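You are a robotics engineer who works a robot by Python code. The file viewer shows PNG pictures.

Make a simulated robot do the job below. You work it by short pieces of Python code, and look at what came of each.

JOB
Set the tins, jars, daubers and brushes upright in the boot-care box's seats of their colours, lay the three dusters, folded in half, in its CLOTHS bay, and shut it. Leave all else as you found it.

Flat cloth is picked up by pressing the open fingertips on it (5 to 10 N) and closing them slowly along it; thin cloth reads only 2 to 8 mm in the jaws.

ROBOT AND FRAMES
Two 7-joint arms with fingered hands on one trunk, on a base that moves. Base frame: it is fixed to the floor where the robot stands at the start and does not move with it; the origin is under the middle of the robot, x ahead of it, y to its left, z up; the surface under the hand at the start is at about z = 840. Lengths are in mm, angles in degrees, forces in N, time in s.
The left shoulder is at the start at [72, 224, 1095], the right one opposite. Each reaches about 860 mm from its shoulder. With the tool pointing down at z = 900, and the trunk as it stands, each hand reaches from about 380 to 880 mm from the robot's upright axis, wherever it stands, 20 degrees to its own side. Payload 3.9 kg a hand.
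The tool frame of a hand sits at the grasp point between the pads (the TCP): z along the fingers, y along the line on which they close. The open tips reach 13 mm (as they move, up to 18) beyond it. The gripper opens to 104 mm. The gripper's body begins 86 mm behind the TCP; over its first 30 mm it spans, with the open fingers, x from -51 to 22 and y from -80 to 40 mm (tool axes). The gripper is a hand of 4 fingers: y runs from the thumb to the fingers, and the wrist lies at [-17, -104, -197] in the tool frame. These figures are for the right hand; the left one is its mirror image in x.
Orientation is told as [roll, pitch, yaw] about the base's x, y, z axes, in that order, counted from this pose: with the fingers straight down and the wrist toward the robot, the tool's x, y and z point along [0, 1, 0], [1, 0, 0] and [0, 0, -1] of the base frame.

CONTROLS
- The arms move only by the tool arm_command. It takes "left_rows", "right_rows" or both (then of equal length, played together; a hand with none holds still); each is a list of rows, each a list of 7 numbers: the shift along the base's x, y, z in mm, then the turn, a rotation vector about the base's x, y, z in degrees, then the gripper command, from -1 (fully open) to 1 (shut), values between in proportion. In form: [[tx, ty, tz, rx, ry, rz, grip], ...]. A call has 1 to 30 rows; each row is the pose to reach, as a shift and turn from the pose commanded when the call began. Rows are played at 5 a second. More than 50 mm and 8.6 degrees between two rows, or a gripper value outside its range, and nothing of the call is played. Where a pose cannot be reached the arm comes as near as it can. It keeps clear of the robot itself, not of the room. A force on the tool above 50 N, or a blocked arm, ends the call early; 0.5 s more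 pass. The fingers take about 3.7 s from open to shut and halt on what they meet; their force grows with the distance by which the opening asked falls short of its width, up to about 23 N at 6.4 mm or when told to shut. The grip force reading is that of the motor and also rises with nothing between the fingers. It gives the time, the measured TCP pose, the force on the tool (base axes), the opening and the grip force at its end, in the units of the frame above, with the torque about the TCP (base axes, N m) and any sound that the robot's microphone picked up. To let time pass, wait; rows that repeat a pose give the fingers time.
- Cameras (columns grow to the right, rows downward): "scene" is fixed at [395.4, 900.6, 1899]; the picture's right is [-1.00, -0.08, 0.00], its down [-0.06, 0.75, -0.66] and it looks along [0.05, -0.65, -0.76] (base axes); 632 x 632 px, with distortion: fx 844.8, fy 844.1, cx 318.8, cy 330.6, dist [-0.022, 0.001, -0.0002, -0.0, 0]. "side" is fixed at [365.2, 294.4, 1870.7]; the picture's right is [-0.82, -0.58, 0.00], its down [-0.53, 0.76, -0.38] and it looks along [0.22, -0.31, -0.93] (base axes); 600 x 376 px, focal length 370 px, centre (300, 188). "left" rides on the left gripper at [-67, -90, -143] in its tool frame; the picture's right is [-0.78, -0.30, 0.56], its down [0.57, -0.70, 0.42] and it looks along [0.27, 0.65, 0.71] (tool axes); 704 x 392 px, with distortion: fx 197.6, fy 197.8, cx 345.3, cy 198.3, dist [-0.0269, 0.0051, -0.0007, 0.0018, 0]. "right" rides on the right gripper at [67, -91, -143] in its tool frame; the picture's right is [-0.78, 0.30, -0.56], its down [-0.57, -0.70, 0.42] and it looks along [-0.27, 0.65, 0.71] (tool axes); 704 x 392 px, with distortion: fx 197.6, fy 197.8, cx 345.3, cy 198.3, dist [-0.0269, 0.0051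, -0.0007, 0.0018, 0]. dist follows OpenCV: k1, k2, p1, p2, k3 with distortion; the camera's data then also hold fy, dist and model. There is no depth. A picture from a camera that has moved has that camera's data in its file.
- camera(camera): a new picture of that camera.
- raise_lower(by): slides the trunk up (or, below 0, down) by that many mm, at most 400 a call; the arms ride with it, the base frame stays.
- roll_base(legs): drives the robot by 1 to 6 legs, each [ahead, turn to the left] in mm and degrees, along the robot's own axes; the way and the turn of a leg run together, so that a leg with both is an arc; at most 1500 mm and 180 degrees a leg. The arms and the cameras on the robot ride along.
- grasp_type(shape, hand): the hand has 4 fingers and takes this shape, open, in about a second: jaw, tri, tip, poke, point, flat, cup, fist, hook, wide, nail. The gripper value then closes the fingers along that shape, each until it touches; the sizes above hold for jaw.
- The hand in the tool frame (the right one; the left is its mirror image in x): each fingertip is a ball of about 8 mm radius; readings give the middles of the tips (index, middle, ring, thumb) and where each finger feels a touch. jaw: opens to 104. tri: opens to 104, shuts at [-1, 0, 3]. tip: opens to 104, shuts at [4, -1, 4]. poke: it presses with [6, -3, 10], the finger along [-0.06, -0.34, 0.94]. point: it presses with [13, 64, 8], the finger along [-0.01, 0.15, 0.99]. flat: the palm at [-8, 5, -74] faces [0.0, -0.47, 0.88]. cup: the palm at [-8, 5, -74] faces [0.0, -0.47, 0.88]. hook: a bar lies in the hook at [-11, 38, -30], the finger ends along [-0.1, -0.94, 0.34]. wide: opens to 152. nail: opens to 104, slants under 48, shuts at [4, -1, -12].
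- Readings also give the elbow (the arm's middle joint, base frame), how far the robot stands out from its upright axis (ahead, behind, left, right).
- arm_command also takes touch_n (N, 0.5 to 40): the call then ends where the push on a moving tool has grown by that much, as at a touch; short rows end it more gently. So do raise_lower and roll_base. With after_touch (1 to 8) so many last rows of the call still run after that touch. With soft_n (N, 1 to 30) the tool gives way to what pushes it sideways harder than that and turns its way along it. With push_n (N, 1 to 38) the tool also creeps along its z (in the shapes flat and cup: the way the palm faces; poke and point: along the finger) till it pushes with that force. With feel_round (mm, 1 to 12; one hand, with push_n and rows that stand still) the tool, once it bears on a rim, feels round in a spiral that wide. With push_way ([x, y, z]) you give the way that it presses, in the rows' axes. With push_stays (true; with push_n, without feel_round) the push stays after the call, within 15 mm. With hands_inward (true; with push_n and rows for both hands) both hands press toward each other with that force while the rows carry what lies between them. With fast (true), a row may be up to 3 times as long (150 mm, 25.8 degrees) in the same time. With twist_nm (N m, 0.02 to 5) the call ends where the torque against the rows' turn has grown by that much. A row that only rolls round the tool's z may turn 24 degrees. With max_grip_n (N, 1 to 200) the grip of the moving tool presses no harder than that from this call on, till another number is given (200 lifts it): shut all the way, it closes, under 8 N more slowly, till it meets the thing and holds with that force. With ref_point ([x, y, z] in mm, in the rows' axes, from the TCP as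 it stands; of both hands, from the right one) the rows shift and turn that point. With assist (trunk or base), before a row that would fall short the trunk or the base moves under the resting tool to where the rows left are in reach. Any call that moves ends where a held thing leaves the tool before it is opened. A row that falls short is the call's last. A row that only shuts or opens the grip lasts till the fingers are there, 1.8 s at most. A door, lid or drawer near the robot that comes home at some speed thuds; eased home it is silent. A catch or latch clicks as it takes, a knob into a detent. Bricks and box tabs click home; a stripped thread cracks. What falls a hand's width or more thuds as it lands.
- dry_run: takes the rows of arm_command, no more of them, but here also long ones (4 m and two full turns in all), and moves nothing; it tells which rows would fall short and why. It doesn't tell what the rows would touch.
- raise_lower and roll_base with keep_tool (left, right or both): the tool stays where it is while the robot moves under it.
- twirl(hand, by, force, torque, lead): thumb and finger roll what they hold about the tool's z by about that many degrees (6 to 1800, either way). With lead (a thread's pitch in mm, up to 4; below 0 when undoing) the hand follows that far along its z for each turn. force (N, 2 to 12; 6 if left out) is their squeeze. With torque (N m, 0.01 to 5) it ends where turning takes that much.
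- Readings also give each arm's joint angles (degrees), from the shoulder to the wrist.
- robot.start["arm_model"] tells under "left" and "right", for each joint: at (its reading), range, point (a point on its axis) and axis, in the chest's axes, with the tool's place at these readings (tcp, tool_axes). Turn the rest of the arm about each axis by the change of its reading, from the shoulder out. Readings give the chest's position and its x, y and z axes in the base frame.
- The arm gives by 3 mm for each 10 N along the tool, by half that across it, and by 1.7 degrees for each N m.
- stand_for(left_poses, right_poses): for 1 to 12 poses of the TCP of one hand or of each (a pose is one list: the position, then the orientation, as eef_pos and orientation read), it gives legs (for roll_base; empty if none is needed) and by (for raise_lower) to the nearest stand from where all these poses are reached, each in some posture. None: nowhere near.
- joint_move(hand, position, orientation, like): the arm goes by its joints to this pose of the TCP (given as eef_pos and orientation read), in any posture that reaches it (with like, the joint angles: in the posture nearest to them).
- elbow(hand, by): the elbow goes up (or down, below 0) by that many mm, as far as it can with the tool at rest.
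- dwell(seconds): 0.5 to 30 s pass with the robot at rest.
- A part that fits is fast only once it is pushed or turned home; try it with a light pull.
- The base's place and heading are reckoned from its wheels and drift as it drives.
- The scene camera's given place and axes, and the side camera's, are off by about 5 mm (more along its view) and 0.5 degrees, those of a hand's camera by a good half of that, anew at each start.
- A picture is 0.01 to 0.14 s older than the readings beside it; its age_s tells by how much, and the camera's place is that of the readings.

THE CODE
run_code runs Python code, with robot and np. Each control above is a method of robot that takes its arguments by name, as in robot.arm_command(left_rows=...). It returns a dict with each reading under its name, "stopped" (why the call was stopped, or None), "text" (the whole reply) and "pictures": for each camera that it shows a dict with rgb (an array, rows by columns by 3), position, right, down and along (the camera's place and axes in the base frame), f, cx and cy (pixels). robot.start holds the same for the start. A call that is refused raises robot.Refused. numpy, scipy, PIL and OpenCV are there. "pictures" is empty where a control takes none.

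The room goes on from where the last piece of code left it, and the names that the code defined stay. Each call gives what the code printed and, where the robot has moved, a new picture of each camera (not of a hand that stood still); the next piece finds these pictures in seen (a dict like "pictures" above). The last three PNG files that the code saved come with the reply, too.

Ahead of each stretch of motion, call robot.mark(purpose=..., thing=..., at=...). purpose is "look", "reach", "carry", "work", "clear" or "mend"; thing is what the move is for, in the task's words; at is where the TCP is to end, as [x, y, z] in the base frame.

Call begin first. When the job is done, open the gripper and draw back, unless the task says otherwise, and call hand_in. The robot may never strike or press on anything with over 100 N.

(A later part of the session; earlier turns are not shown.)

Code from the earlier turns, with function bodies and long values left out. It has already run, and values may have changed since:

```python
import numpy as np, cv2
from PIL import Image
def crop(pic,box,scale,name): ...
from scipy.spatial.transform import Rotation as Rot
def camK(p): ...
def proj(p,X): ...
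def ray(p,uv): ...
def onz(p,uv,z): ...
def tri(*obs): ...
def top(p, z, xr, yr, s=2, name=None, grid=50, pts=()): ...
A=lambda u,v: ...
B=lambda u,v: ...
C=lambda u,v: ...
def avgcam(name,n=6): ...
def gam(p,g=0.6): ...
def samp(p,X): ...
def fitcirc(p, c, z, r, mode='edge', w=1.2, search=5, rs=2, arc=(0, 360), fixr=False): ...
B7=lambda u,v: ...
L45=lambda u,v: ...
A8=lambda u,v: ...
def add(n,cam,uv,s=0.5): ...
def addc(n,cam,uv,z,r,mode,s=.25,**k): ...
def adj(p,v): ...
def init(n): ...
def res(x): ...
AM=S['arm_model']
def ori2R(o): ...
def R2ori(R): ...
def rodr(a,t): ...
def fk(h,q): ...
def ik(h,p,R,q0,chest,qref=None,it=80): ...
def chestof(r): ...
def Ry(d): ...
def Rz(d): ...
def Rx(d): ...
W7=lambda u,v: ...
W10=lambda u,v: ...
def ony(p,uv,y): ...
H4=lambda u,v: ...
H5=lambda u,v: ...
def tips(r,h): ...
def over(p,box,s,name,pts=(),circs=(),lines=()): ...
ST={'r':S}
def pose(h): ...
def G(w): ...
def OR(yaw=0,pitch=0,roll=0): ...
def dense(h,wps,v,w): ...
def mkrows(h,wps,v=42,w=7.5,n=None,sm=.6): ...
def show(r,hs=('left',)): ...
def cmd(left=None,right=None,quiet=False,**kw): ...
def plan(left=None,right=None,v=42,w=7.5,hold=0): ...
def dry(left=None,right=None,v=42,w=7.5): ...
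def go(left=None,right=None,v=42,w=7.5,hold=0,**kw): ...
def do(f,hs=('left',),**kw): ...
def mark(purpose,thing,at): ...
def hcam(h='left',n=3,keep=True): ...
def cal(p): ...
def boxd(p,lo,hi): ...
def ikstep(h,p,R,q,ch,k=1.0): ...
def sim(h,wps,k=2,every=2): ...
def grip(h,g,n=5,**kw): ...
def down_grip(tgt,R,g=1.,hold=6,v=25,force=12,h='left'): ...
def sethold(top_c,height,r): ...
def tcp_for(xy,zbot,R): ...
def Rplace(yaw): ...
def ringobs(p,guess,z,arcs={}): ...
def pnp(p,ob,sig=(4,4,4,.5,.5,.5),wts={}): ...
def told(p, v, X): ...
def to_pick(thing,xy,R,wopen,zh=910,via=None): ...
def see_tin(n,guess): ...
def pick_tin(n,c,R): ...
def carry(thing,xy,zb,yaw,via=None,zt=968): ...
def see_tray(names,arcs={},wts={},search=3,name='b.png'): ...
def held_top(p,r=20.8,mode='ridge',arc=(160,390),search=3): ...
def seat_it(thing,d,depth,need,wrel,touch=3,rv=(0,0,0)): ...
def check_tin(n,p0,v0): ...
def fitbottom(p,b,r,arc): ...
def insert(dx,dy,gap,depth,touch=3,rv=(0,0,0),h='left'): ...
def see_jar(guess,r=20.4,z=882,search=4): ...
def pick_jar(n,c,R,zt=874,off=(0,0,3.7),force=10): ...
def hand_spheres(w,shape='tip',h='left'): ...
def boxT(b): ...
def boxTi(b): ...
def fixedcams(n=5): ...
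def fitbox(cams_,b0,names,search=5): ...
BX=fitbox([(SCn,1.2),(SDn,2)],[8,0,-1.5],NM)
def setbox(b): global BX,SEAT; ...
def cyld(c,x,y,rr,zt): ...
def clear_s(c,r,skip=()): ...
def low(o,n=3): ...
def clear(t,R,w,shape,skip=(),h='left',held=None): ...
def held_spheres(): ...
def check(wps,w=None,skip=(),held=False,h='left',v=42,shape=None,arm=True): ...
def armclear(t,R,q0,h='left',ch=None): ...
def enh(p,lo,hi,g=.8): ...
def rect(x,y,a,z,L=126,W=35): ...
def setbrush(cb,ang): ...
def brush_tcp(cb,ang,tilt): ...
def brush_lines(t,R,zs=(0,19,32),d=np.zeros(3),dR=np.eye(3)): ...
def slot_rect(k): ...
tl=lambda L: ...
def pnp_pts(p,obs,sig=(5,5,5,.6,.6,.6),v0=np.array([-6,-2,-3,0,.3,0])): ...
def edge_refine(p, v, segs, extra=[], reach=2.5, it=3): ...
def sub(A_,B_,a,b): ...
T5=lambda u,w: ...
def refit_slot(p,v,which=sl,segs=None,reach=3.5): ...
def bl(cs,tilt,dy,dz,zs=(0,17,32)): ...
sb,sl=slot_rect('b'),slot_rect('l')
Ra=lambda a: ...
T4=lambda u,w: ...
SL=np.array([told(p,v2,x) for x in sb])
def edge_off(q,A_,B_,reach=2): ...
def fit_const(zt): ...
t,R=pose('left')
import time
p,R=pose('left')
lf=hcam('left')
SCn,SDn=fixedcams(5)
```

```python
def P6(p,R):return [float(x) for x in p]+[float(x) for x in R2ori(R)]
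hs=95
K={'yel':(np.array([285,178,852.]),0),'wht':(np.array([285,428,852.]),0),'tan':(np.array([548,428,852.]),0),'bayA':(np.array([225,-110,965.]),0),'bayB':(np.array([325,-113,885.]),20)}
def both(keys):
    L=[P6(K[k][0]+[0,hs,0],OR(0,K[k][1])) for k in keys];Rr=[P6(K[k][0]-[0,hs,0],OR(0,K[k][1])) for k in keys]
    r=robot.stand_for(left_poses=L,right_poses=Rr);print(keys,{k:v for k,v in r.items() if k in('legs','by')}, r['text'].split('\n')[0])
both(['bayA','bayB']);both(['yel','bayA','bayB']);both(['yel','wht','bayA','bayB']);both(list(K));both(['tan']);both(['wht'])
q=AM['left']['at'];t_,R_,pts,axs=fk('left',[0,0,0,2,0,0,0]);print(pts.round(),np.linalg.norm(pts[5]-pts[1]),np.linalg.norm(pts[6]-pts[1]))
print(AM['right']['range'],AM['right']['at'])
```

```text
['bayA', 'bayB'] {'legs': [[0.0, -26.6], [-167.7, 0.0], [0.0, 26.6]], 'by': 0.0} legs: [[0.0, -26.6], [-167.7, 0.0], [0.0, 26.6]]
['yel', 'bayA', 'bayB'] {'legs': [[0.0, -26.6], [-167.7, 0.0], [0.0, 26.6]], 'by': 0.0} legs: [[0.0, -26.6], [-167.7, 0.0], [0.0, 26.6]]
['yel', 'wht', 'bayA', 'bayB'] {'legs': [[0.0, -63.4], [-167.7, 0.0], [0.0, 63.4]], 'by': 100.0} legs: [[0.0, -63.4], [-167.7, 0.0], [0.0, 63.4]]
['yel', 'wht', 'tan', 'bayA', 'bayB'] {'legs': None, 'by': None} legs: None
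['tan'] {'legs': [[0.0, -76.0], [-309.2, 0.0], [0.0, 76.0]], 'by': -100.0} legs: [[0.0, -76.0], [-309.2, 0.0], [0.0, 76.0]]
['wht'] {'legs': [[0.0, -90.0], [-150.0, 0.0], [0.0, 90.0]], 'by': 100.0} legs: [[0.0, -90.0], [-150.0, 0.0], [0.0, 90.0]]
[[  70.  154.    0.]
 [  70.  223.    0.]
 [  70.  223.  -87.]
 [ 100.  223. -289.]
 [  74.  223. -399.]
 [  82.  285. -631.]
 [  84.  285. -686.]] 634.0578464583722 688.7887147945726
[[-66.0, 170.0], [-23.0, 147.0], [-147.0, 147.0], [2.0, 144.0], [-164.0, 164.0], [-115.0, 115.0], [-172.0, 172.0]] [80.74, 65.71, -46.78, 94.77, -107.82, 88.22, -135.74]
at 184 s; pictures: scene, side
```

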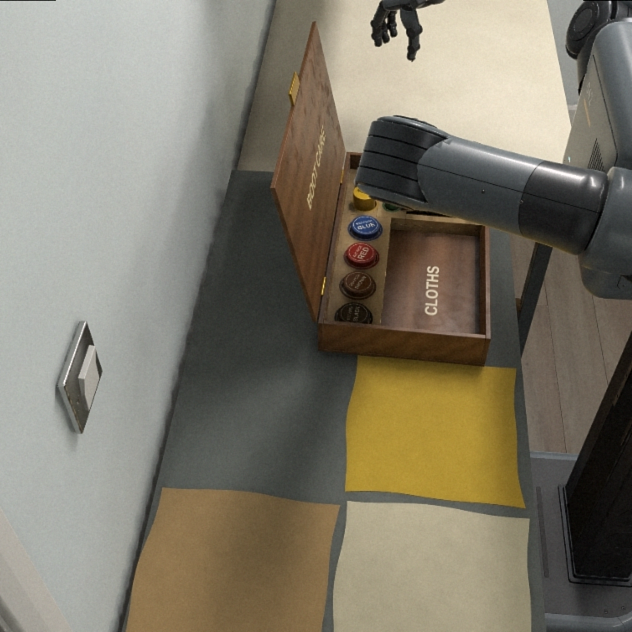

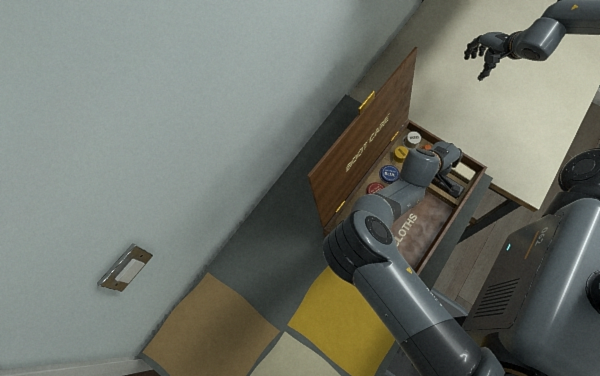

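```python
def CH(bx,by,th,cz):return np.array([bx,by,cz],float),Rz(th)
def torsod(pts,ch):
    P=(pts-ch[0])@ch[1]
    fore=np.vstack([np.linspace(P[3],P[4],3),np.linspace(P[4],P[5],6),P[6]])
    return (boxd(fore,[-130,-150,-330],[130,150,120])-50).min()
QN={'left':[np.array(x,float) for x in([30,40,-20,100,60,-60,20],[60,20,-60,100,60,-40,40],[7,70,26,130,72,-97,31])]}
QN['right']=[q*np.array([-1,1,1,1,1,1,-1.]) for q in QN['left']]
# check mirror convention
for q in QN['left'][:1]:
    for s in ([1,1,1,1,1,1,1],[-1,1,1,1,1,1,-1],[1,1,1,1,-1,-1,1]):
        print(s,fk('left',q)[0].round(),fk('right',q*np.array(s))[0].round())
print(np.array(AM['right']['axis']).round(2));print(np.array(AM['right']['point']).round())
t_,R_,pts,axs=fk('right',[0,0,0,2,0,0,0]);print(pts.round(),axs.round(2),t_.round(),R_.round(2))
t_,R_,pts,axs=fk('left',[0,0,0,2,0,0,0]);print(pts.round(),axs.round(2),t_.round(),R_.round(2))
```

```text
[1, 1, 1, 1, 1, 1, 1] [ 655.  145. -237.] [ 655. -145. -237.]
[-1, 1, 1, 1, 1, 1, -1] [ 655.  145. -237.] [ 156. -283. -624.]
[1, 1, 1, 1, -1, -1, 1] [ 655.  145. -237.] [544.  -7. -55.]
[[-0.  -1.   0.3]
 [-0.2 -0.3 -0.9]
 [ 0.7 -0.8  0.1]
 [-0.4 -0.2  0.9]
 [ 0.6  0.7  0.4]
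 [-0.6  0.7 -0.4]
 [ 0.6 -0.  -0.8]]
[[  70. -154.    0.]
 [  90. -218.   16.]
 [ 147. -283.   27.]
 [ 298. -415.   64.]
 [ 384. -360.  113.]
 [ 487. -155.  181.]
 [ 521. -155.  137.]]
[[  70. -154.    0.]
 [  70. -223.    0.]
 [  70. -223.  -87.]
 [ 100. -223. -289.]
 [  74. -223. -399.]
 [  82. -285. -631.]
 [  84. -285. -686.]] [[-0.  -1.   0.3]
 [-1.   0.  -0. ]
 [ 0.   0.  -1. ]
 [-0.  -1.   0. ]
 [ 0.   0.  -1. ]
 [-0.  -1.  -0. ]
 [ 0.   0.  -1. ]] [  55. -268. -852.] [[ 0.   0.8 -0.6]
 [ 1.  -0.   0. ]
 [ 0.  -0.6 -0.8]]
[[  70.  154.    0.]
 [  70.  223.    0.]
 [  70.  223.  -87.]
 [ 100.  223. -289.]
 [  74.  223. -399.]
 [  82.  285. -631.]
 [  84.  285. -686.]] [[ 0.  -1.  -0.3]
 [ 1.   0.   0. ]
 [-0.  -0.   1. ]
 [-0.  -1.  -0. ]
 [-0.  -0.   1. ]
 [ 0.  -1.  -0. ]
 [-0.   0.   1. ]] [  55.  268. -852.] [[ 0.   0.8 -0.6]
 [ 1.   0.   0. ]
 [ 0.  -0.6 -0.8]]
at 184 s; pictures: none, as the robot has not moved
```

```python
RG=np.array(AM['left']['range']);MID=RG.mean(1);HALF=(RG[:,1]-RG[:,0])/2
Q0=np.array([30,40,-20,100,60,-60,20.])
def qual(h,p,R,ch,q0=Q0):
    q,e,pts=ik(h,p,R,q0,ch,it=32)
    mg=np.minimum(q-RG[:,0],RG[:,1]-q).min()
    return (min(mg,torsod(pts,ch)/2) if e<2 else -e),q,pts
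t0=time.time()
def station(k,ch,pitch=None):
    c,pt=K[k];pt=pt if pitch is None else pitch
    return [qual(h,c+[0,s*hs,0],OR(0,pt),ch) for h,s in(('left',1),('right',-1))]
K['bayA']=(np.array([225,-110,965.]),15)
res=[]
for bx in(-80,-130,-180):
  for by in(100,150,200):
    for th in(-10,0,10):
      for cz in(1165,1265):
        ch=CH(bx,by,th,cz);m={k:[round(a[0]) for a in station(k,ch)] for k in K}
        res.append((min(min(v) for v in m.values()),bx,by,th,cz,m))
print(time.time()-t0)
for r_ in sorted(res,key=lambda a:-a[0])[:14]:print(r_)
```

```text
5.00552225112915
(9, -180, 200, 0, 1165, {'yel': [15, 11], 'wht': [11, 16], 'tan': [56, 12], 'bayA': [9, 10], 'bayB': [21, 33]})
(5, -130, 200, 0, 1265, {'yel': [18, 18], 'wht': [16, 5], 'tan': [64, 12], 'bayA': [6, 6], 'bayB': [17, 30]})
(4, -180, 200, 10, 1165, {'yel': [22, 4], 'wht': [16, 12], 'tan': [53, 32], 'bayA': [15, 6], 'bayB': [7, 29]})
(2, -130, 200, 0, 1165, {'yel': [8, 4], 'wht': [3, 11], 'tan': [53, 23], 'bayA': [7, 2], 'bayB': [19, 23]})
(0, -130, 200, 10, 1265, {'yel': [16, 13], 'wht': [21, 0], 'tan': [53, 29], 'bayA': [10, 3], 'bayB': [5, 27]})
(-8, -180, 150, 10, 1165, {'yel': [18, 8], 'wht': [19, 12], 'tan': [52, 22], 'bayA': [13, -8], 'bayB': [18, 23]})
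(-14, -180, 150, 10, 1265, {'yel': [31, 22], 'wht': [31, 21], 'tan': [28, -14], 'bayA': [15, 4], 'bayB': [11, 30]})
(-16, -80, 200, -10, 1265, {'yel': [4, 10], 'wht': [8, -14], 'tan': [46, 3], 'bayA': [-16, 3], 'bayB': [16, 27]})
(-17, -80, 200, 0, 1265, {'yel': [1, 12], 'wht': [10, -17], 'tan': [54, 20], 'bayA': [1, -17], 'bayB': [18, 22]})
(-18, -130, 150, 0, 1265, {'yel': [18, 17], 'wht': [19, 6], 'tan': [66, -18], 'bayA': [3, -6], 'bayB': [23, 25]})
(-19, -130, 200, -10, 1165, {'yel': [1, 11], 'wht': [-19, 15], 'tan': [47, 2], 'bayA': [5, 6], 'bayB': [13, 29]})
(-22, -180, 200, 10, 1265, {'yel': [31, 18], 'wht': [28, 19], 'tan': [38, 22], 'bayA': [11, 10], 'bayB': [-22, 35]})
(-23, -180, 150, 0, 1165, {'yel': [11, 15], 'wht': [14, 17], 'tan': [58, -23], 'bayA': [8, 4], 'bayB': [21, 27]})
(-25, -130, 200, 10, 1165, {'yel': [15, -25], 'wht': [8, 8], 'tan': [54, 36], 'bayA': [10, -18], 'bayB': [11, 20]})
at 184 s; pictures: none, as the robot has not moved
```

```python
sp=robot.start['pictures']
im=np.vstack([sp['left']['rgb'],sp['right']['rgb']]);Image.fromarray(im).resize((1056,1176),Image.BICUBIC).save('a.png')
def best(h,p,R,ch):
    # sweep the swivel for the best margin
    q,e,pts=ik(h,p,R,Q0,ch,it=40)
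    if e>2:return -e,q,pts
    b=None
    cp,cR=ch;pl=cR.T@(p-cp);Rl=cR.T@R
    for sg in(1,-1):
        qq=q.copy();prev=None
        for k in range(14):
            t,Rc,P,axs=fk(h,qq);J=np.vstack([np.cross(axs,t-P).T,200*axs.T])
            e=np.r_[pl-t,200*Rot.from_matrix(Rl@Rc.T).as_rotvec()]
            if np.linalg.norm(e)<6:
                W=P@cR.T+cp;mg=min(np.minimum(qq-RG[:,0],RG[:,1]-qq).min(),torsod(W,ch)/2,(W[3][2]-960)/2)
                if b is None or mg>b[0]:b=(mg,qq.copy(),W)
            n=np.linalg.svd(J)[2][-1]
            n=n*(np.sign(n@prev) if prev is not None else sg);prev=n
            qq=qq+7*n+np.degrees(np.linalg.pinv(J)@e)
    return b
t0=time.time();res=[]
for bx in(-160,-200,-240):
  for by in(170,210,250):
    for th in(-5,0,5):
      for cz in(1190,1265):
        ch=CH(bx,by,th,cz);m={k:[round(best(h,K[k][0]+[0,s*hs,0],OR(0,K[k][1]),ch)[0]) for h,s in(('left',1),('right',-1))] for k in K}
        res.append((min(min(v) for v in m.values()),bx,by,th,cz,m))
print(time.time()-t0)
for r_ in sorted(res,key=lambda a:-a[0])[:16]:print(r_)
```

```text
11.483082294464111
(13, -200, 210, 5, 1190, {'yel': [23, 13], 'wht': [19, 34], 'tan': [59, 23], 'bayA': [28, 13], 'bayB': [14, 37]})
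(11, -160, 210, 5, 1265, {'yel': [28, 19], 'wht': [23, 32], 'tan': [63, 27], 'bayA': [23, 11], 'bayB': [12, 36]})
(11, -200, 250, 0, 1190, {'yel': [23, 14], 'wht': [15, 33], 'tan': [68, 20], 'bayA': [26, 21], 'bayB': [11, 44]})
(10, -160, 250, 0, 1265, {'yel': [29, 20], 'wht': [19, 35], 'tan': [71, 25], 'bayA': [21, 17], 'bayB': [10, 43]})
(9, -160, 210, 0, 1190, {'yel': [14, 9], 'wht': [10, 31], 'tan': [64, 25], 'bayA': [34, 9], 'bayB': [26, 32]})
(8, -160, 250, 0, 1190, {'yel': [17, 8], 'wht': [8, 27], 'tan': [62, 35], 'bayA': [26, 14], 'bayB': [17, 37]})
(7, -160, 210, 5, 1190, {'yel': [16, 7], 'wht': [12, 27], 'tan': [69, 37], 'bayA': [28, 7], 'bayB': [18, 30]})
(6, -160, 250, -5, 1190, {'yel': [14, 11], 'wht': [6, 31], 'tan': [57, 24], 'bayA': [32, 17], 'bayB': [25, 39]})
(6, -160, 250, 5, 1190, {'yel': [20, 6], 'wht': [11, 24], 'tan': [67, 45], 'bayA': [20, 12], 'bayB': [7, 35]})
(2, -160, 170, 5, 1190, {'yel': [14, 9], 'wht': [15, 29], 'tan': [71, 26], 'bayA': [36, 2], 'bayB': [27, 25]})
(-3, -160, 210, -5, 1190, {'yel': [10, 12], 'wht': [11, 35], 'tan': [59, -3], 'bayA': [38, 12], 'bayB': [34, 35]})
(-6, -160, 170, 0, 1190, {'yel': [11, 12], 'wht': [13, 34], 'tan': [66, -6], 'bayA': [33, 5], 'bayB': [35, 28]})
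(-8, -160, 210, 0, 1265, {'yel': [25, 22], 'wht': [20, 35], 'tan': [70, -8], 'bayA': [29, 12], 'bayB': [21, 38]})
(-8, -160, 250, -5, 1265, {'yel': [25, 23], 'wht': [17, 38], 'tan': [67, -8], 'bayA': [27, 19], 'bayB': [19, 45]})
(-9, -160, 170, 5, 1265, {'yel': [26, 21], 'wht': [25, 34], 'tan': [60, -9], 'bayA': [31, 7], 'bayB': [22, 32]})
(-16, -200, 170, 5, 1190, {'yel': [20, 14], 'wht': [21, 37], 'tan': [55, -16], 'bayA': [35, 9], 'bayB': [24, 33]})
at 184 s; pictures: a.png
```

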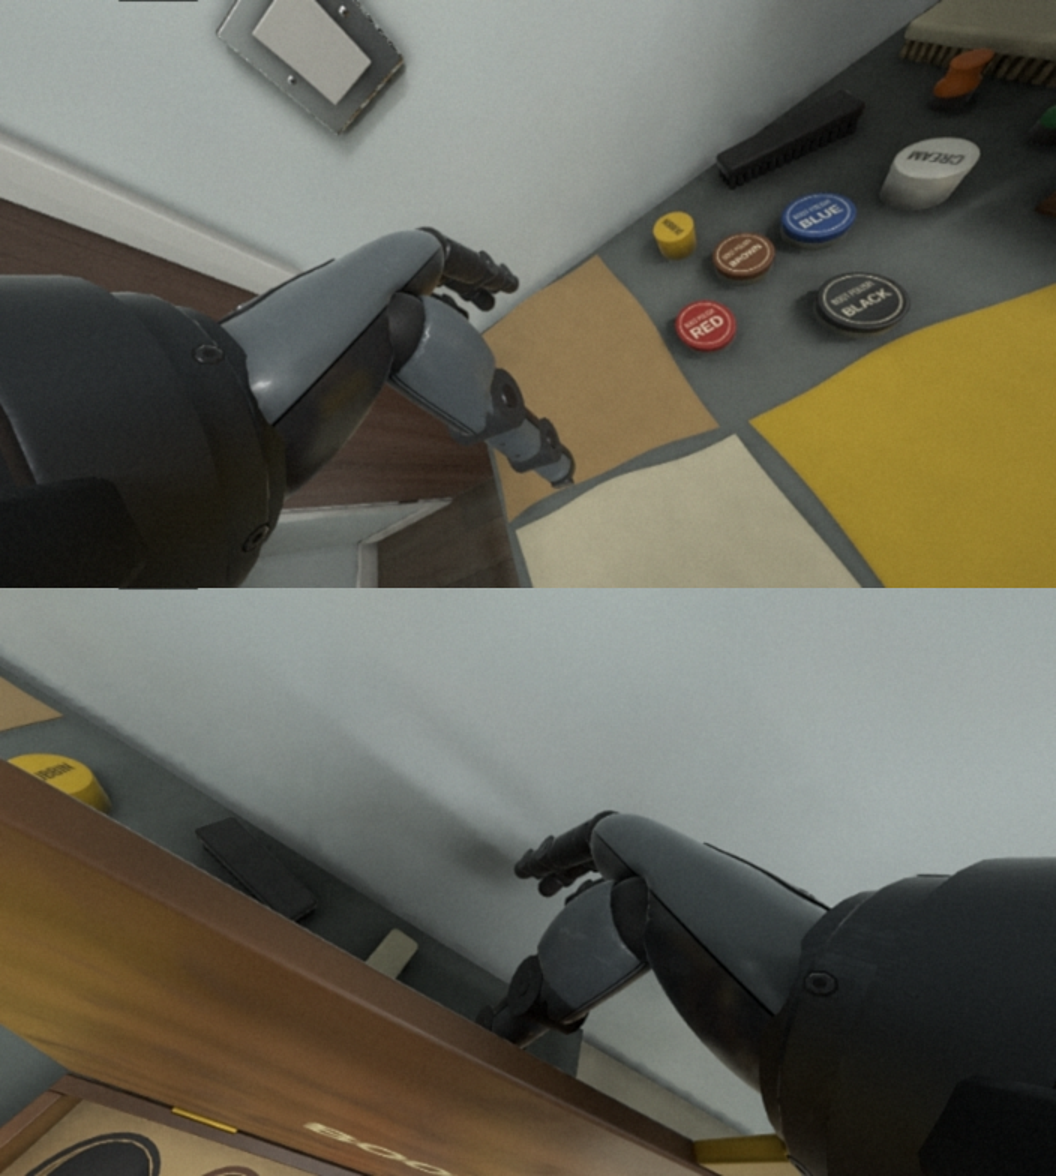

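```python
def best(h,p,R,ch,q0=Q0):
    q,e,pts=ik(h,p,R,q0,ch,it=50)
    if e>2:return -e,q,pts
    b=None
    cp,cR=ch;pl=cR.T@(p-cp);Rl=cR.T@R
    for sg in(1,-1):
        qq=q.copy();prev=None
        for k in range(14):
            t,Rc,P,axs=fk(h,qq);J=np.vstack([np.cross(axs,t-P).T,200*axs.T])
            e=np.r_[pl-t,200*Rot.from_matrix(Rl@Rc.T).as_rotvec()]
            if np.linalg.norm(e)<6:
                W=P@cR.T+cp;mg=min(np.minimum(qq-RG[:,0],RG[:,1]-qq).min(),torsod(W,ch)/2,(W[3][2]-960)/2)
                if b is None or mg>b[0]:b=(mg,qq.copy(),W)
            n=np.linalg.svd(J)[2][-1]
            n=n*(np.sign(n@prev) if prev is not None else sg);prev=n
            qq=qq+7*n+np.degrees(np.linalg.pinv(J)@e)
    return b
QF=np.array([50,60,-45,100,-110,60,-135.])
ch=CH(-175,225,3,1265)
for k in K:
    for h,s,q0 in(('left',1,Q0),('right',-1,Q0),('right',-1,QF)):
        b=best(h,K[k][0]+[0,s*hs,0],OR(0,K[k][1]),ch,q0);print(k,h,round(b[0]),b[1].round(),'elb',b[2][3].round())
top(SCn,250,(-350,450),(-600,420),s=1,name='b.png',grid=100)
top(lf,250,(-350,450),(-900,100),s=1,name='c.png',grid=100)
```

```text
yel left 30 [ 19.  32. -63. 114.  -4. -79.  71.] elb [  -9.  581. 1027.]
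yel right 21 [ -8.  31. -36. 123.  -7. -71.  48.] elb [-103. -130. 1008.]
yel right 12 [  98.   52. -130.  120. -152.   51.  -55.] elb [ 183. -108. 1347.]
wht left 24 [-13.  28. -14. 120.  12. -64.  20.] elb [-164.  577. 1007.]
wht right 36 [  68.   24. -102.  104.   26.  -79.  117.] elb [ 195.  -12. 1171.]
wht right 35 [  93.   16. -109.   90. -129.   64.  -64.] elb [ 213.   65. 1282.]
tan left 62 [ 61.  46. -85.  64.  55. -31.  50.] elb [ 127.  609. 1188.]
tan right 20 [  74.   -3. -101.   29.   59.  -43.   75.] elb [ 171.  122. 1169.]
tan right -39 [  75.   -8.  -24.    3. -163.   40. -141.] elb [ 174.  124. 1178.]
bayA left 23 [ 99.  -0. -94.  90.  71. -74. 112.] elb [ 174.  338. 1291.]
bayA right 15 [-14.  31.  24. 129.  40. -99.   2.] elb [-132. -154. 1025.]
bayA right -28 [  49.  122.  -86.  113.  -75.   30. -171.] elb [ -97. -258. 1387.]
bayB left 10 [ 87. -13. -96.  52.  75. -65.  86.] elb [ 145.  299. 1216.]
bayB right 41 [ -2.  61.  -7. 103.  54. -73.  18.] elb [ -58. -243. 1119.]
bayB right -18 [  24.   89.  -50.   84.  -87.   46. -171.] elb [  -9. -273. 1258.]
at 184 s; pictures: b.png, c.png
```

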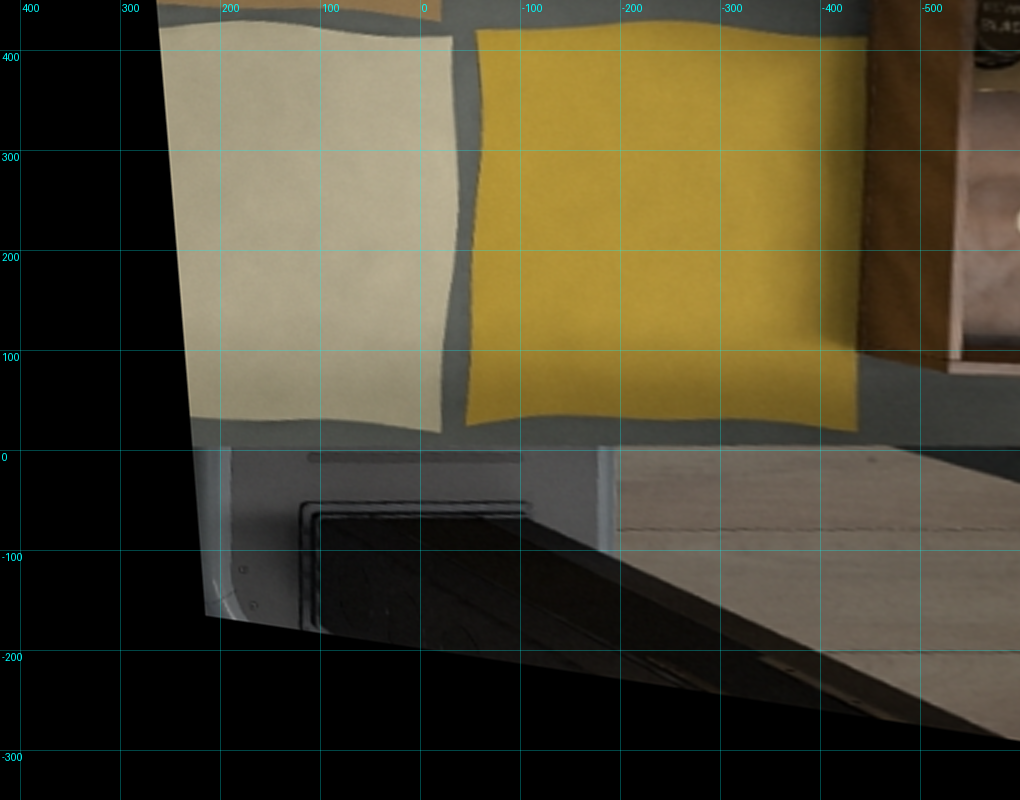

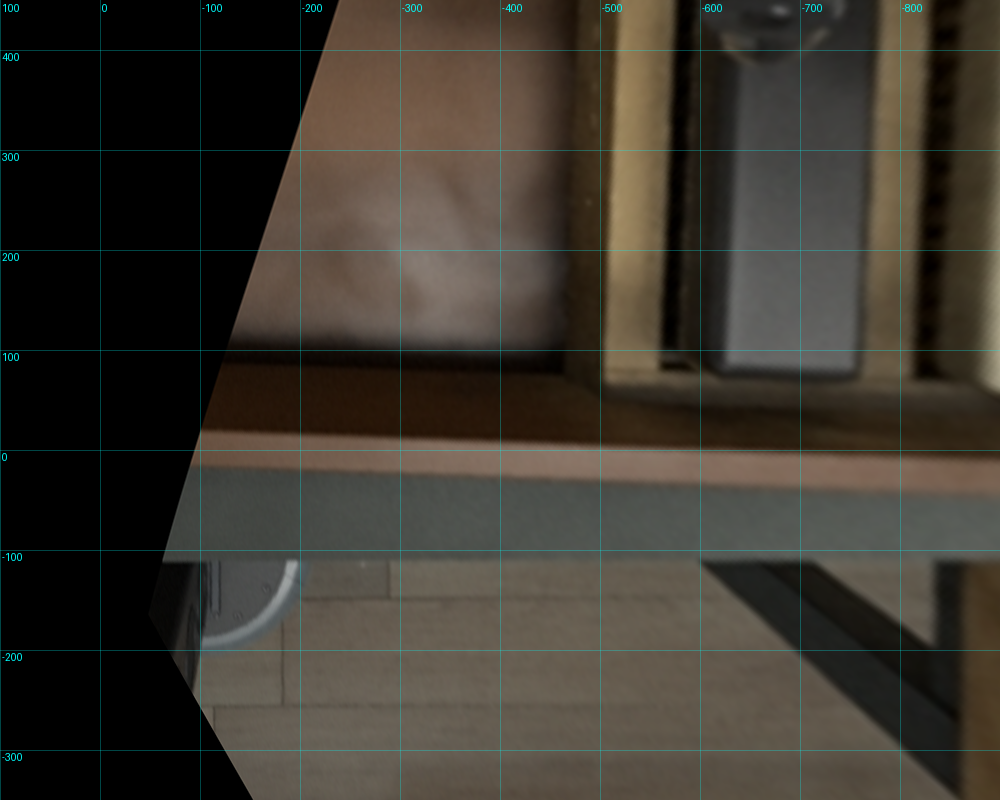

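```python
wl=[([295,-280,985],OR(-88,-5,-5),G(40)),([375,70,1005],OR(-45),G(40))]
check(wl,w=40);sim('left',wl,every=3)
def drive(legs,b=(-3.2,-.3,0),n=12):
    out=[np.array(b,float)];x,y,th=b
    for d,a in legs:
        for i in range(n):
            m=np.radians(th+a/n/2);x+=d/n*np.cos(m);y+=d/n*np.sin(m);th+=a/n;out.append(np.array([x,y,th]))
    return np.array(out)
for legs in ([[-90,-58],[-205,0],[0,61]],[[-80,-58],[-215,0],[0,61]],[[-70,-57],[-225,0],[0,60]]):print(legs,drive(legs)[-1].round())
# flip simulation in the chest frame
qa=np.array(ST['r']['right_joint angles']);ch0=CH(0,0,0,1267)
for tgt in ([450,-280,1020],[480,-200,1030]):
    b=best('right',np.array(tgt,float),OR(0),ch0);print(tgt,b[0],b[1].round())
    for s in np.linspace(0,1,9):
        t_,R_,pts,_=fk('right',qa*(1-s)+b[1]*s);print('  ',(t_+ch0[0]).round(),R_[:,2].round(2),'wr',(pts[6]+ch0[0]).round(),'elb',(pts[3]+ch0[0]).round())
rp=robot.camera(camera='right')['pictures']['right'];Image.fromarray(rp['rgb']).resize((1408,784),Image.BICUBIC).save('a.png')
```

```text
12 rows; hand {'lb': (43.4, 0), 'tray2': (54.4, 0), 'right': (61.2, 0), 'gd': (65.5, 0)} arm {'lid': (121.0, 0), 't2': (195.9, 0)} 
0 [ 293. -291.  952.] [ 102.    8. -114.   96.   25.    1.   86.] 0.0 elb [ 367.  131. 1314.] wr [ 351. -162. 1124.] shelf 338.0
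3 [ 310. -213.  989.] [ 110.   23. -114.  118.   25.  -17.   92.] 0.0 elb [ 367.  191. 1375.] wr [ 321.  -93. 1176.] shelf 370.0
6 [338. -92. 996.] [ 106.   45. -121.  136.   19.  -29.   93.] 0.0 elb [ 350.  307. 1384.] wr [ 315.   20. 1188.] shelf 469.0
9 [ 366.   29. 1003.] [ 108.   70. -133.  143.   15.  -32.   89.] 48.9 elb [ 279.  411. 1395.] wr [ 339.  132. 1195.] shelf 571.0
11 [ 375.   70. 1005.] [ 112.   78. -141.  143.   14.  -31.   87.] 72.0 elb [ 242.  438. 1402.] wr [ 350.  175. 1198.] shelf 613.0
[[-90, -58], [-205, 0], [0, 61]] [-187.  215.    3.]
[[-80, -58], [-215, 0], [0, 61]] [-184.  219.    3.]
[[-70, -57], [-225, 0], [0, 60]] [-185.  220.    3.]
[450, -280, 1020] -8.56156198004468 [-12.  75.  -6. 143.  38. -69.  55.]
   [ 370. -592. 1021.] [ 0.  0. -1.] wr [ 305. -557. 1173.] elb [  36. -452. 1442.]
   [ 466. -464. 1028.] [ 0.4  0.5 -0.8] wr [ 356. -483. 1154.] elb [  61. -470. 1420.]
   [ 531. -375. 1068.] [ 0.7  0.6 -0.3] wr [ 389. -416. 1150.] elb [  80. -486. 1392.]
   [ 569. -336. 1110.] [0.9 0.4 0.1] wr [ 408. -365. 1155.] elb [  94. -498. 1360.]
   [ 583. -335. 1127.] [ 1.  -0.1  0.2] wr [ 418. -331. 1164.] elb [ 101. -507. 1325.]
   [ 575. -345. 1110.] [ 0.9 -0.5 -0. ] wr [ 421. -313. 1172.] elb [ 101. -511. 1289.]
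   [ 546. -342. 1074.] [ 0.6 -0.6 -0.5] wr [ 415. -305. 1175.] elb [  94. -512. 1253.]
   [ 503. -321. 1039.] [ 0.3 -0.4 -0.9] wr [ 402. -302. 1173.] elb [  81. -509. 1219.]
   [ 453. -287. 1017.] [-0. -0. -1.] wr [ 382. -302. 1170.] elb [  63. -502. 1186.]
[480, -200, 1030] 9.184550014449627 [   6.    9.  -13.  135.   -1. -103.   17.]
   [ 370. -592. 1021.] [ 0.  0. -1.] wr [ 305. -557. 1173.] elb [  36. -452. 1442.]
   [ 488. -417. 1006.] [ 0.4  0.5 -0.8] wr [ 373. -455. 1124.] elb [  77. -489. 1386.]
   [ 556. -280. 1060.] [ 0.6  0.8 -0.2] wr [ 413. -355. 1110.] elb [ 111. -507. 1318.]
   [ 591. -219. 1137.] [0.7 0.6 0.4] wr [ 432. -275. 1123.] elb [ 137. -506. 1245.]
   [ 605. -225. 1185.] [ 0.8 -0.   0.6] wr [ 439. -226. 1150.] elb [ 152. -486. 1172.]
   [ 601. -255. 1178.] [ 0.8 -0.6  0.3] wr [ 440. -204. 1175.] elb [ 158. -449. 1104.]
   [ 577. -269. 1128.] [ 0.6 -0.8 -0.3] wr [ 435. -201. 1189.] elb [ 154. -396. 1048.]
   [ 535. -248. 1069.] [ 0.3 -0.5 -0.8] wr [ 425. -208. 1191.] elb [ 144. -331. 1007.]
   [ 479. -200. 1029.] [-0. -0. -1.] wr [ 409. -217. 1182.] elb [ 130. -260.  985.]
at 184 s; pictures: scene, side, a.png
```

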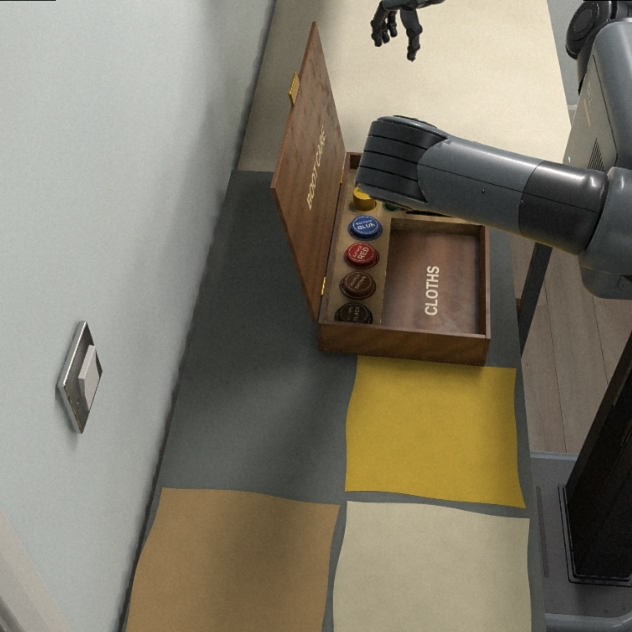

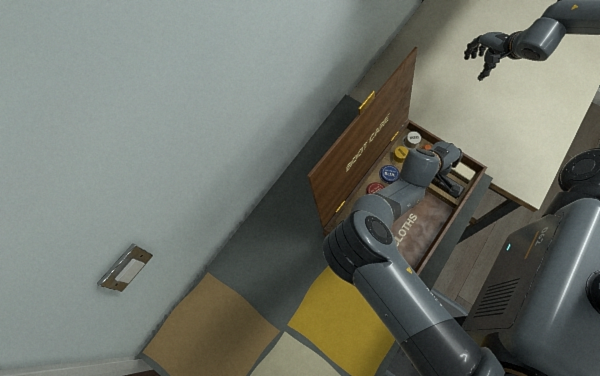

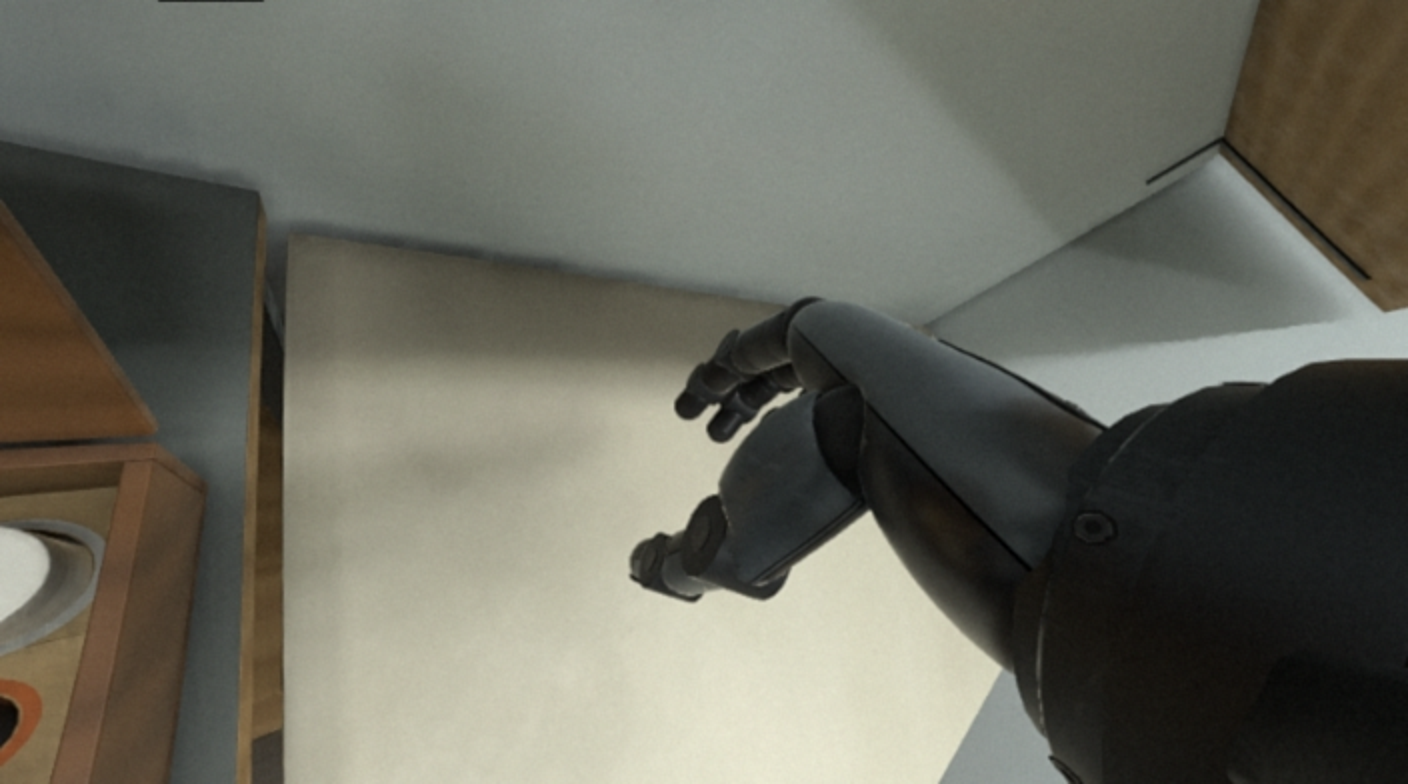

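```python
mark('reach','cream duster',[290,525,900])
r=do(robot.roll_base,hs=('left','right'),legs=[[-80,-58],[-210,0]])
print(r['robot x, y, heading'],r['chest position'],r['stands out'])
```

```text
STOPPED: stopped in leg 1: the robot was blocked (the scanner: something stands in the base's way); the commanded pose is now the measured one
left t 188.6 pos [204.6, -348.1, 944.0] ori [-12.7, -9.3, -104.6] F [0.5, -0.1, 0.1] T [0.02, 0.03, -0.05] w 39.7 gf 0.1 elb [370.1, 50.9, 1302.1]
right t 188.6 pos [216.1, -654.6, 1020.6] ori [0.1, 0.0, -54.5] F [0.0, -0.5, 0.8] T [0.12, 0.04, 0.03] w 61.3 gf 0.1 elb [-80.0, -446.0, 1442.1]
[-15.0, 1.2, -12.3] [-16.8, 2.8, 1267.1] [430.0, 240.0, 300.0, 670.0]
at 189 s; pictures: scene, right, left, side
```

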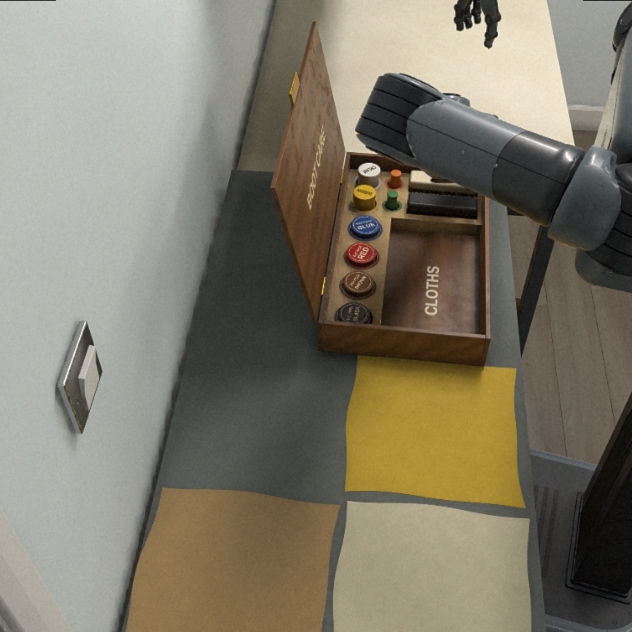

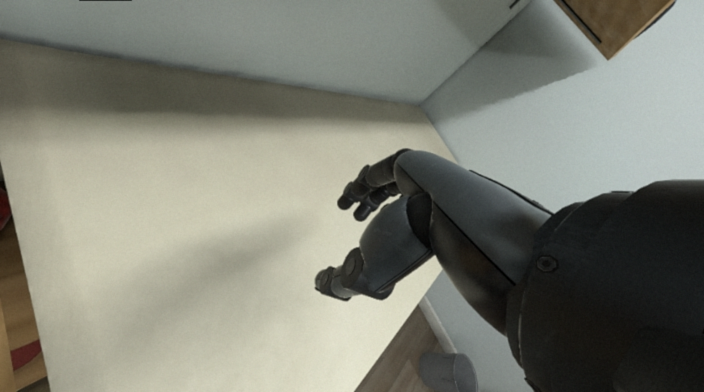

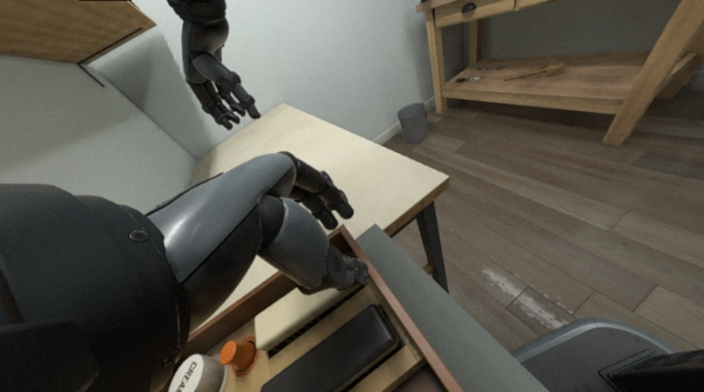

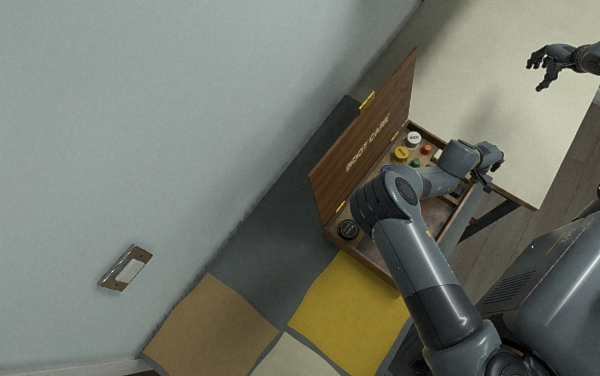

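```python
print(r['text'])
rc=avgcam('right',5);lf=hcam('left',5);SCn,SDn=fixedcams(5)
def G2(a,g=.55):return (255*(a/255.)**g).astype(np.uint8)
Image.fromarray(G2(rc['rgb'])).crop((0,150,200,392)).resize((800,968),Image.BICUBIC).save('a.png')
Image.fromarray(G2(SCn['rgb'])).crop((460,180,632,632)).resize((516,1356),Image.BICUBIC).save('b.png')
Image.fromarray(G2(SDn['rgb'])).crop((360,160,600,376)).resize((1200,1080),Image.BICUBIC).save('c.png')
```

```text
time: 188.6
left_eef_pos: [204.6, -348.1, 944.0]
left_orientation: [-12.7, -9.3, -104.6]
left_contact_force: [0.5, -0.1, 0.1]
left_wrist_torque: [0.02, 0.03, -0.05]
left_grip_width: 39.7
left_finger_force: 0.1
left_shape: tri
left_fingertips: [[-9.4, 28.3, 3.8], [10.7, 28.1, 3.6], [30.1, -7.2, -54.5], [0.2, -29.3, 3.4]]
left_joint angles: [100.1, 6.9, -114.4, 93.7, 24.5, 3.2, 85.2]
left_elbow: [370.1, 50.9, 1302.1]
right_eef_pos: [216.1, -654.6, 1020.6]
right_orientation: [0.1, 0.0, -54.5]
right_contact_force: [0.0, -0.5, 0.8]
right_wrist_torque: [0.12, 0.04, 0.03]
right_grip_width: 61.3
right_finger_force: 0.1
right_shape: jaw
right_fingertips: [[9.6, 38.0, 3.8], [-11.2, 38.6, 3.8], [-33.5, 37.9, -1.5], [0.3, -39.5, 2.8]]
right_joint angles: [29.1, 134.2, -72.5, 108.5, -87.0, 18.7, -133.5]
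right_elbow: [-80.0, -446.0, 1442.1]
trunk travel left (down, up): [-720.0, 220.0]
robot x, y, heading: [-15.0, 1.2, -12.3]
stands out: [430.0, 240.0, 300.0, 670.0]
chest position: [-16.8, 2.8, 1267.1]
chest axes: [[0.9762, -0.2168, -0.0001], [0.2168, 0.9762, 0.0002], [0.0001, -0.0003, 1.0]]
stops so far: 2
stopped in leg 1: the robot was blocked (the scanner: something stands in the base's way); the commanded pose is now the measured one
at 189 s; pictures: a.png, b.png, c.png
```

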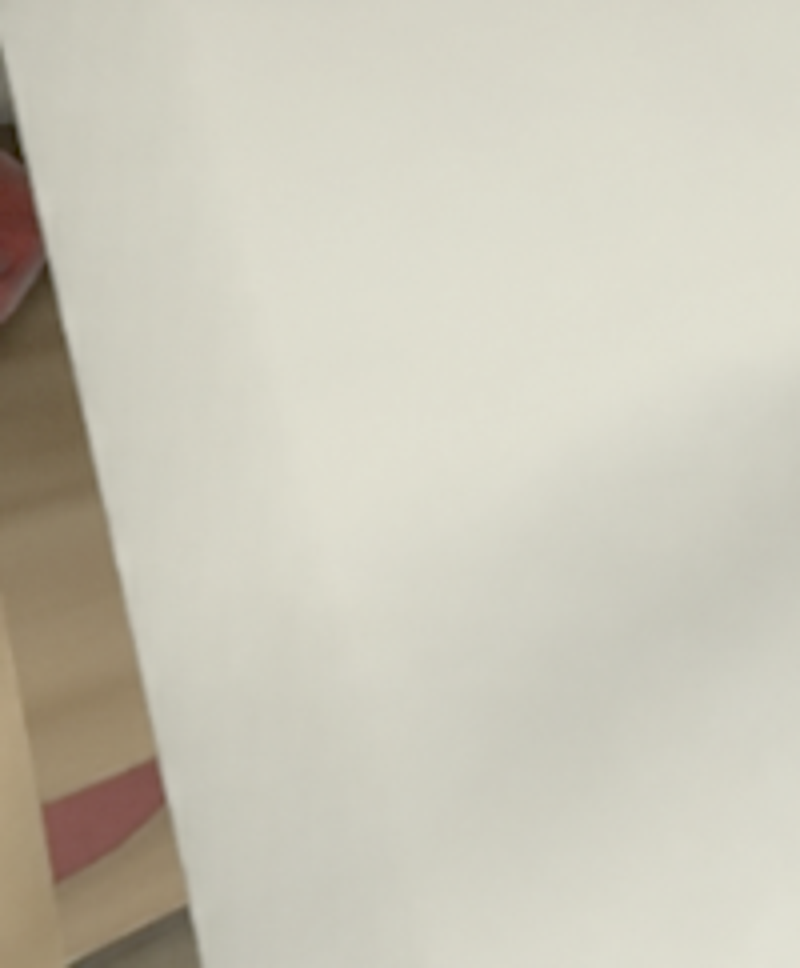

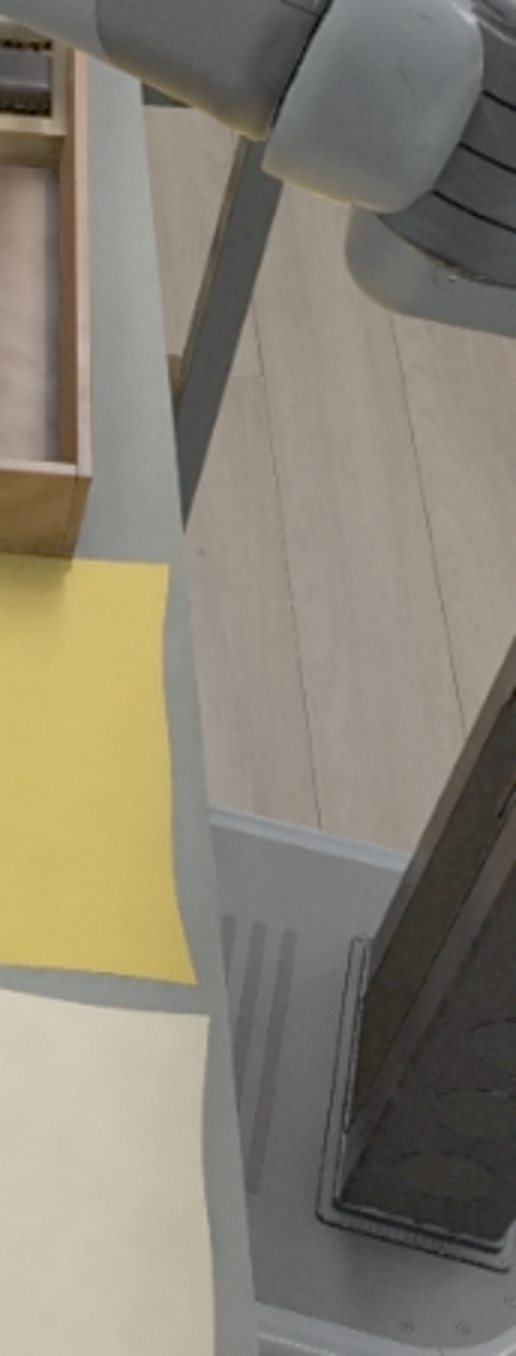

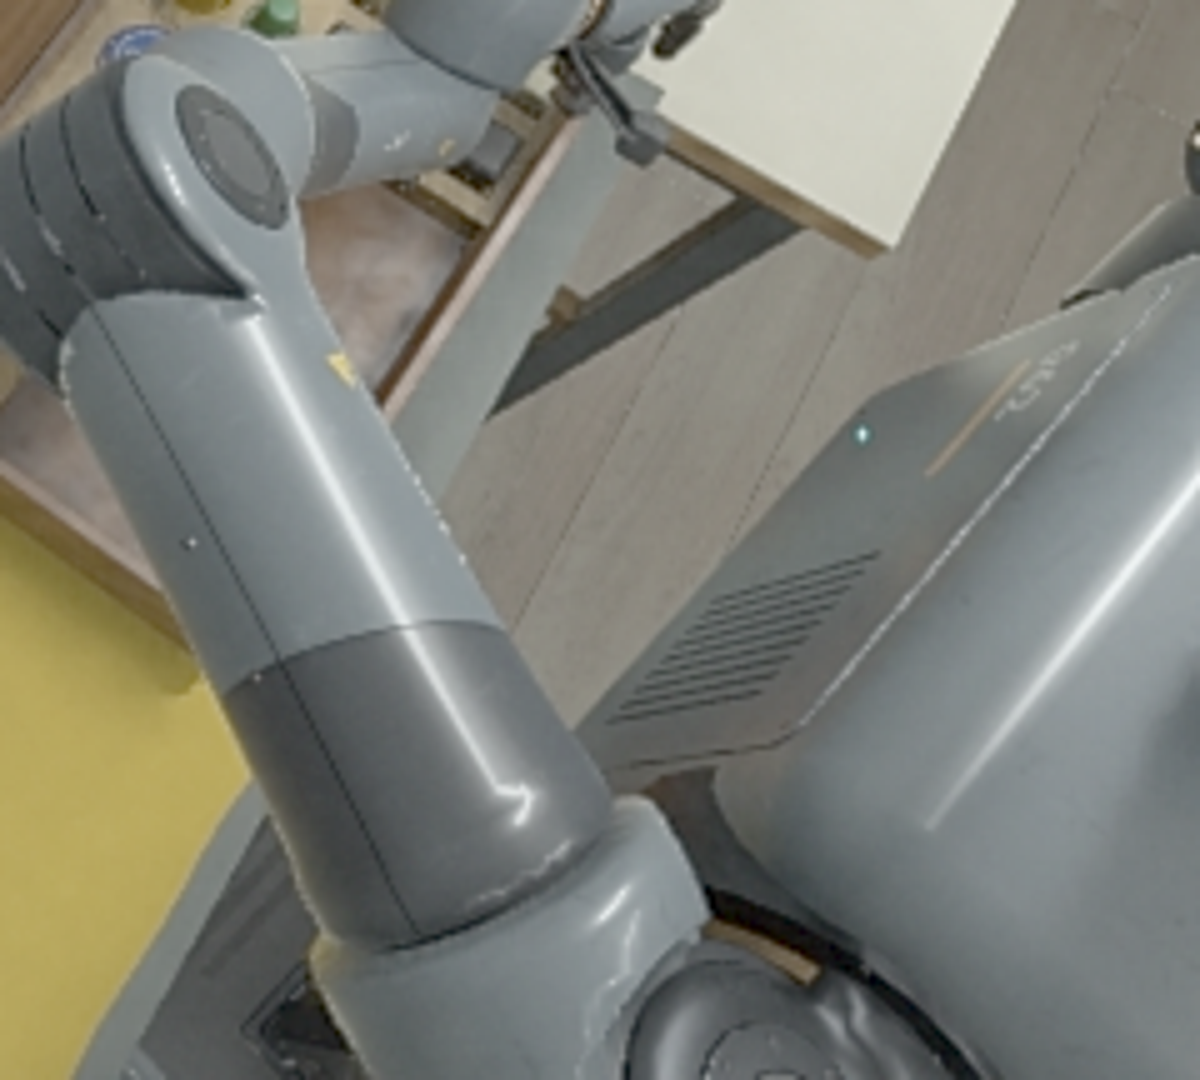

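```python
b0=tuple(ST['r']['robot x, y, heading'])
legs=[[-55,-5],[-45,-52],[-185,0]];print(drive(legs,b0)[[12,24,36]].round())
mark('reach','cream duster',[290,525,900])
r=do(robot.roll_base,hs=('left','right'),legs=legs)
print(r['robot x, y, heading'],r['chest position'],r['stands out'])
```

```text
[[ -68.   15.  -17.]
 [-100.   45.  -69.]
 [-165.  218.  -69.]]
left t 193.7 pos [-341.6, -152.5, 943.9] ori [-12.7, -9.3, -162.6] F [0.3, -0.1, 0.3] T [0.0, 0.0, -0.02] w 39.7 gf 0.1 elb [83.9, -81.3, 1301.9]
right t 193.7 pos [-595.6, -324.6, 1020.2] ori [0.1, 0.0, -112.5] F [0.0, -0.4, 0.4] T [0.08, -0.01, 0.02] w 61.3 gf 0.1 elb [-576.1, 37.0, 1442.0]
[-162.6, 225.4, -70.5] [-161.9, 221.6, 1267.3] [430.0, 240.0, 300.0, 670.0]
at 194 s; pictures: scene, right, left, side
```

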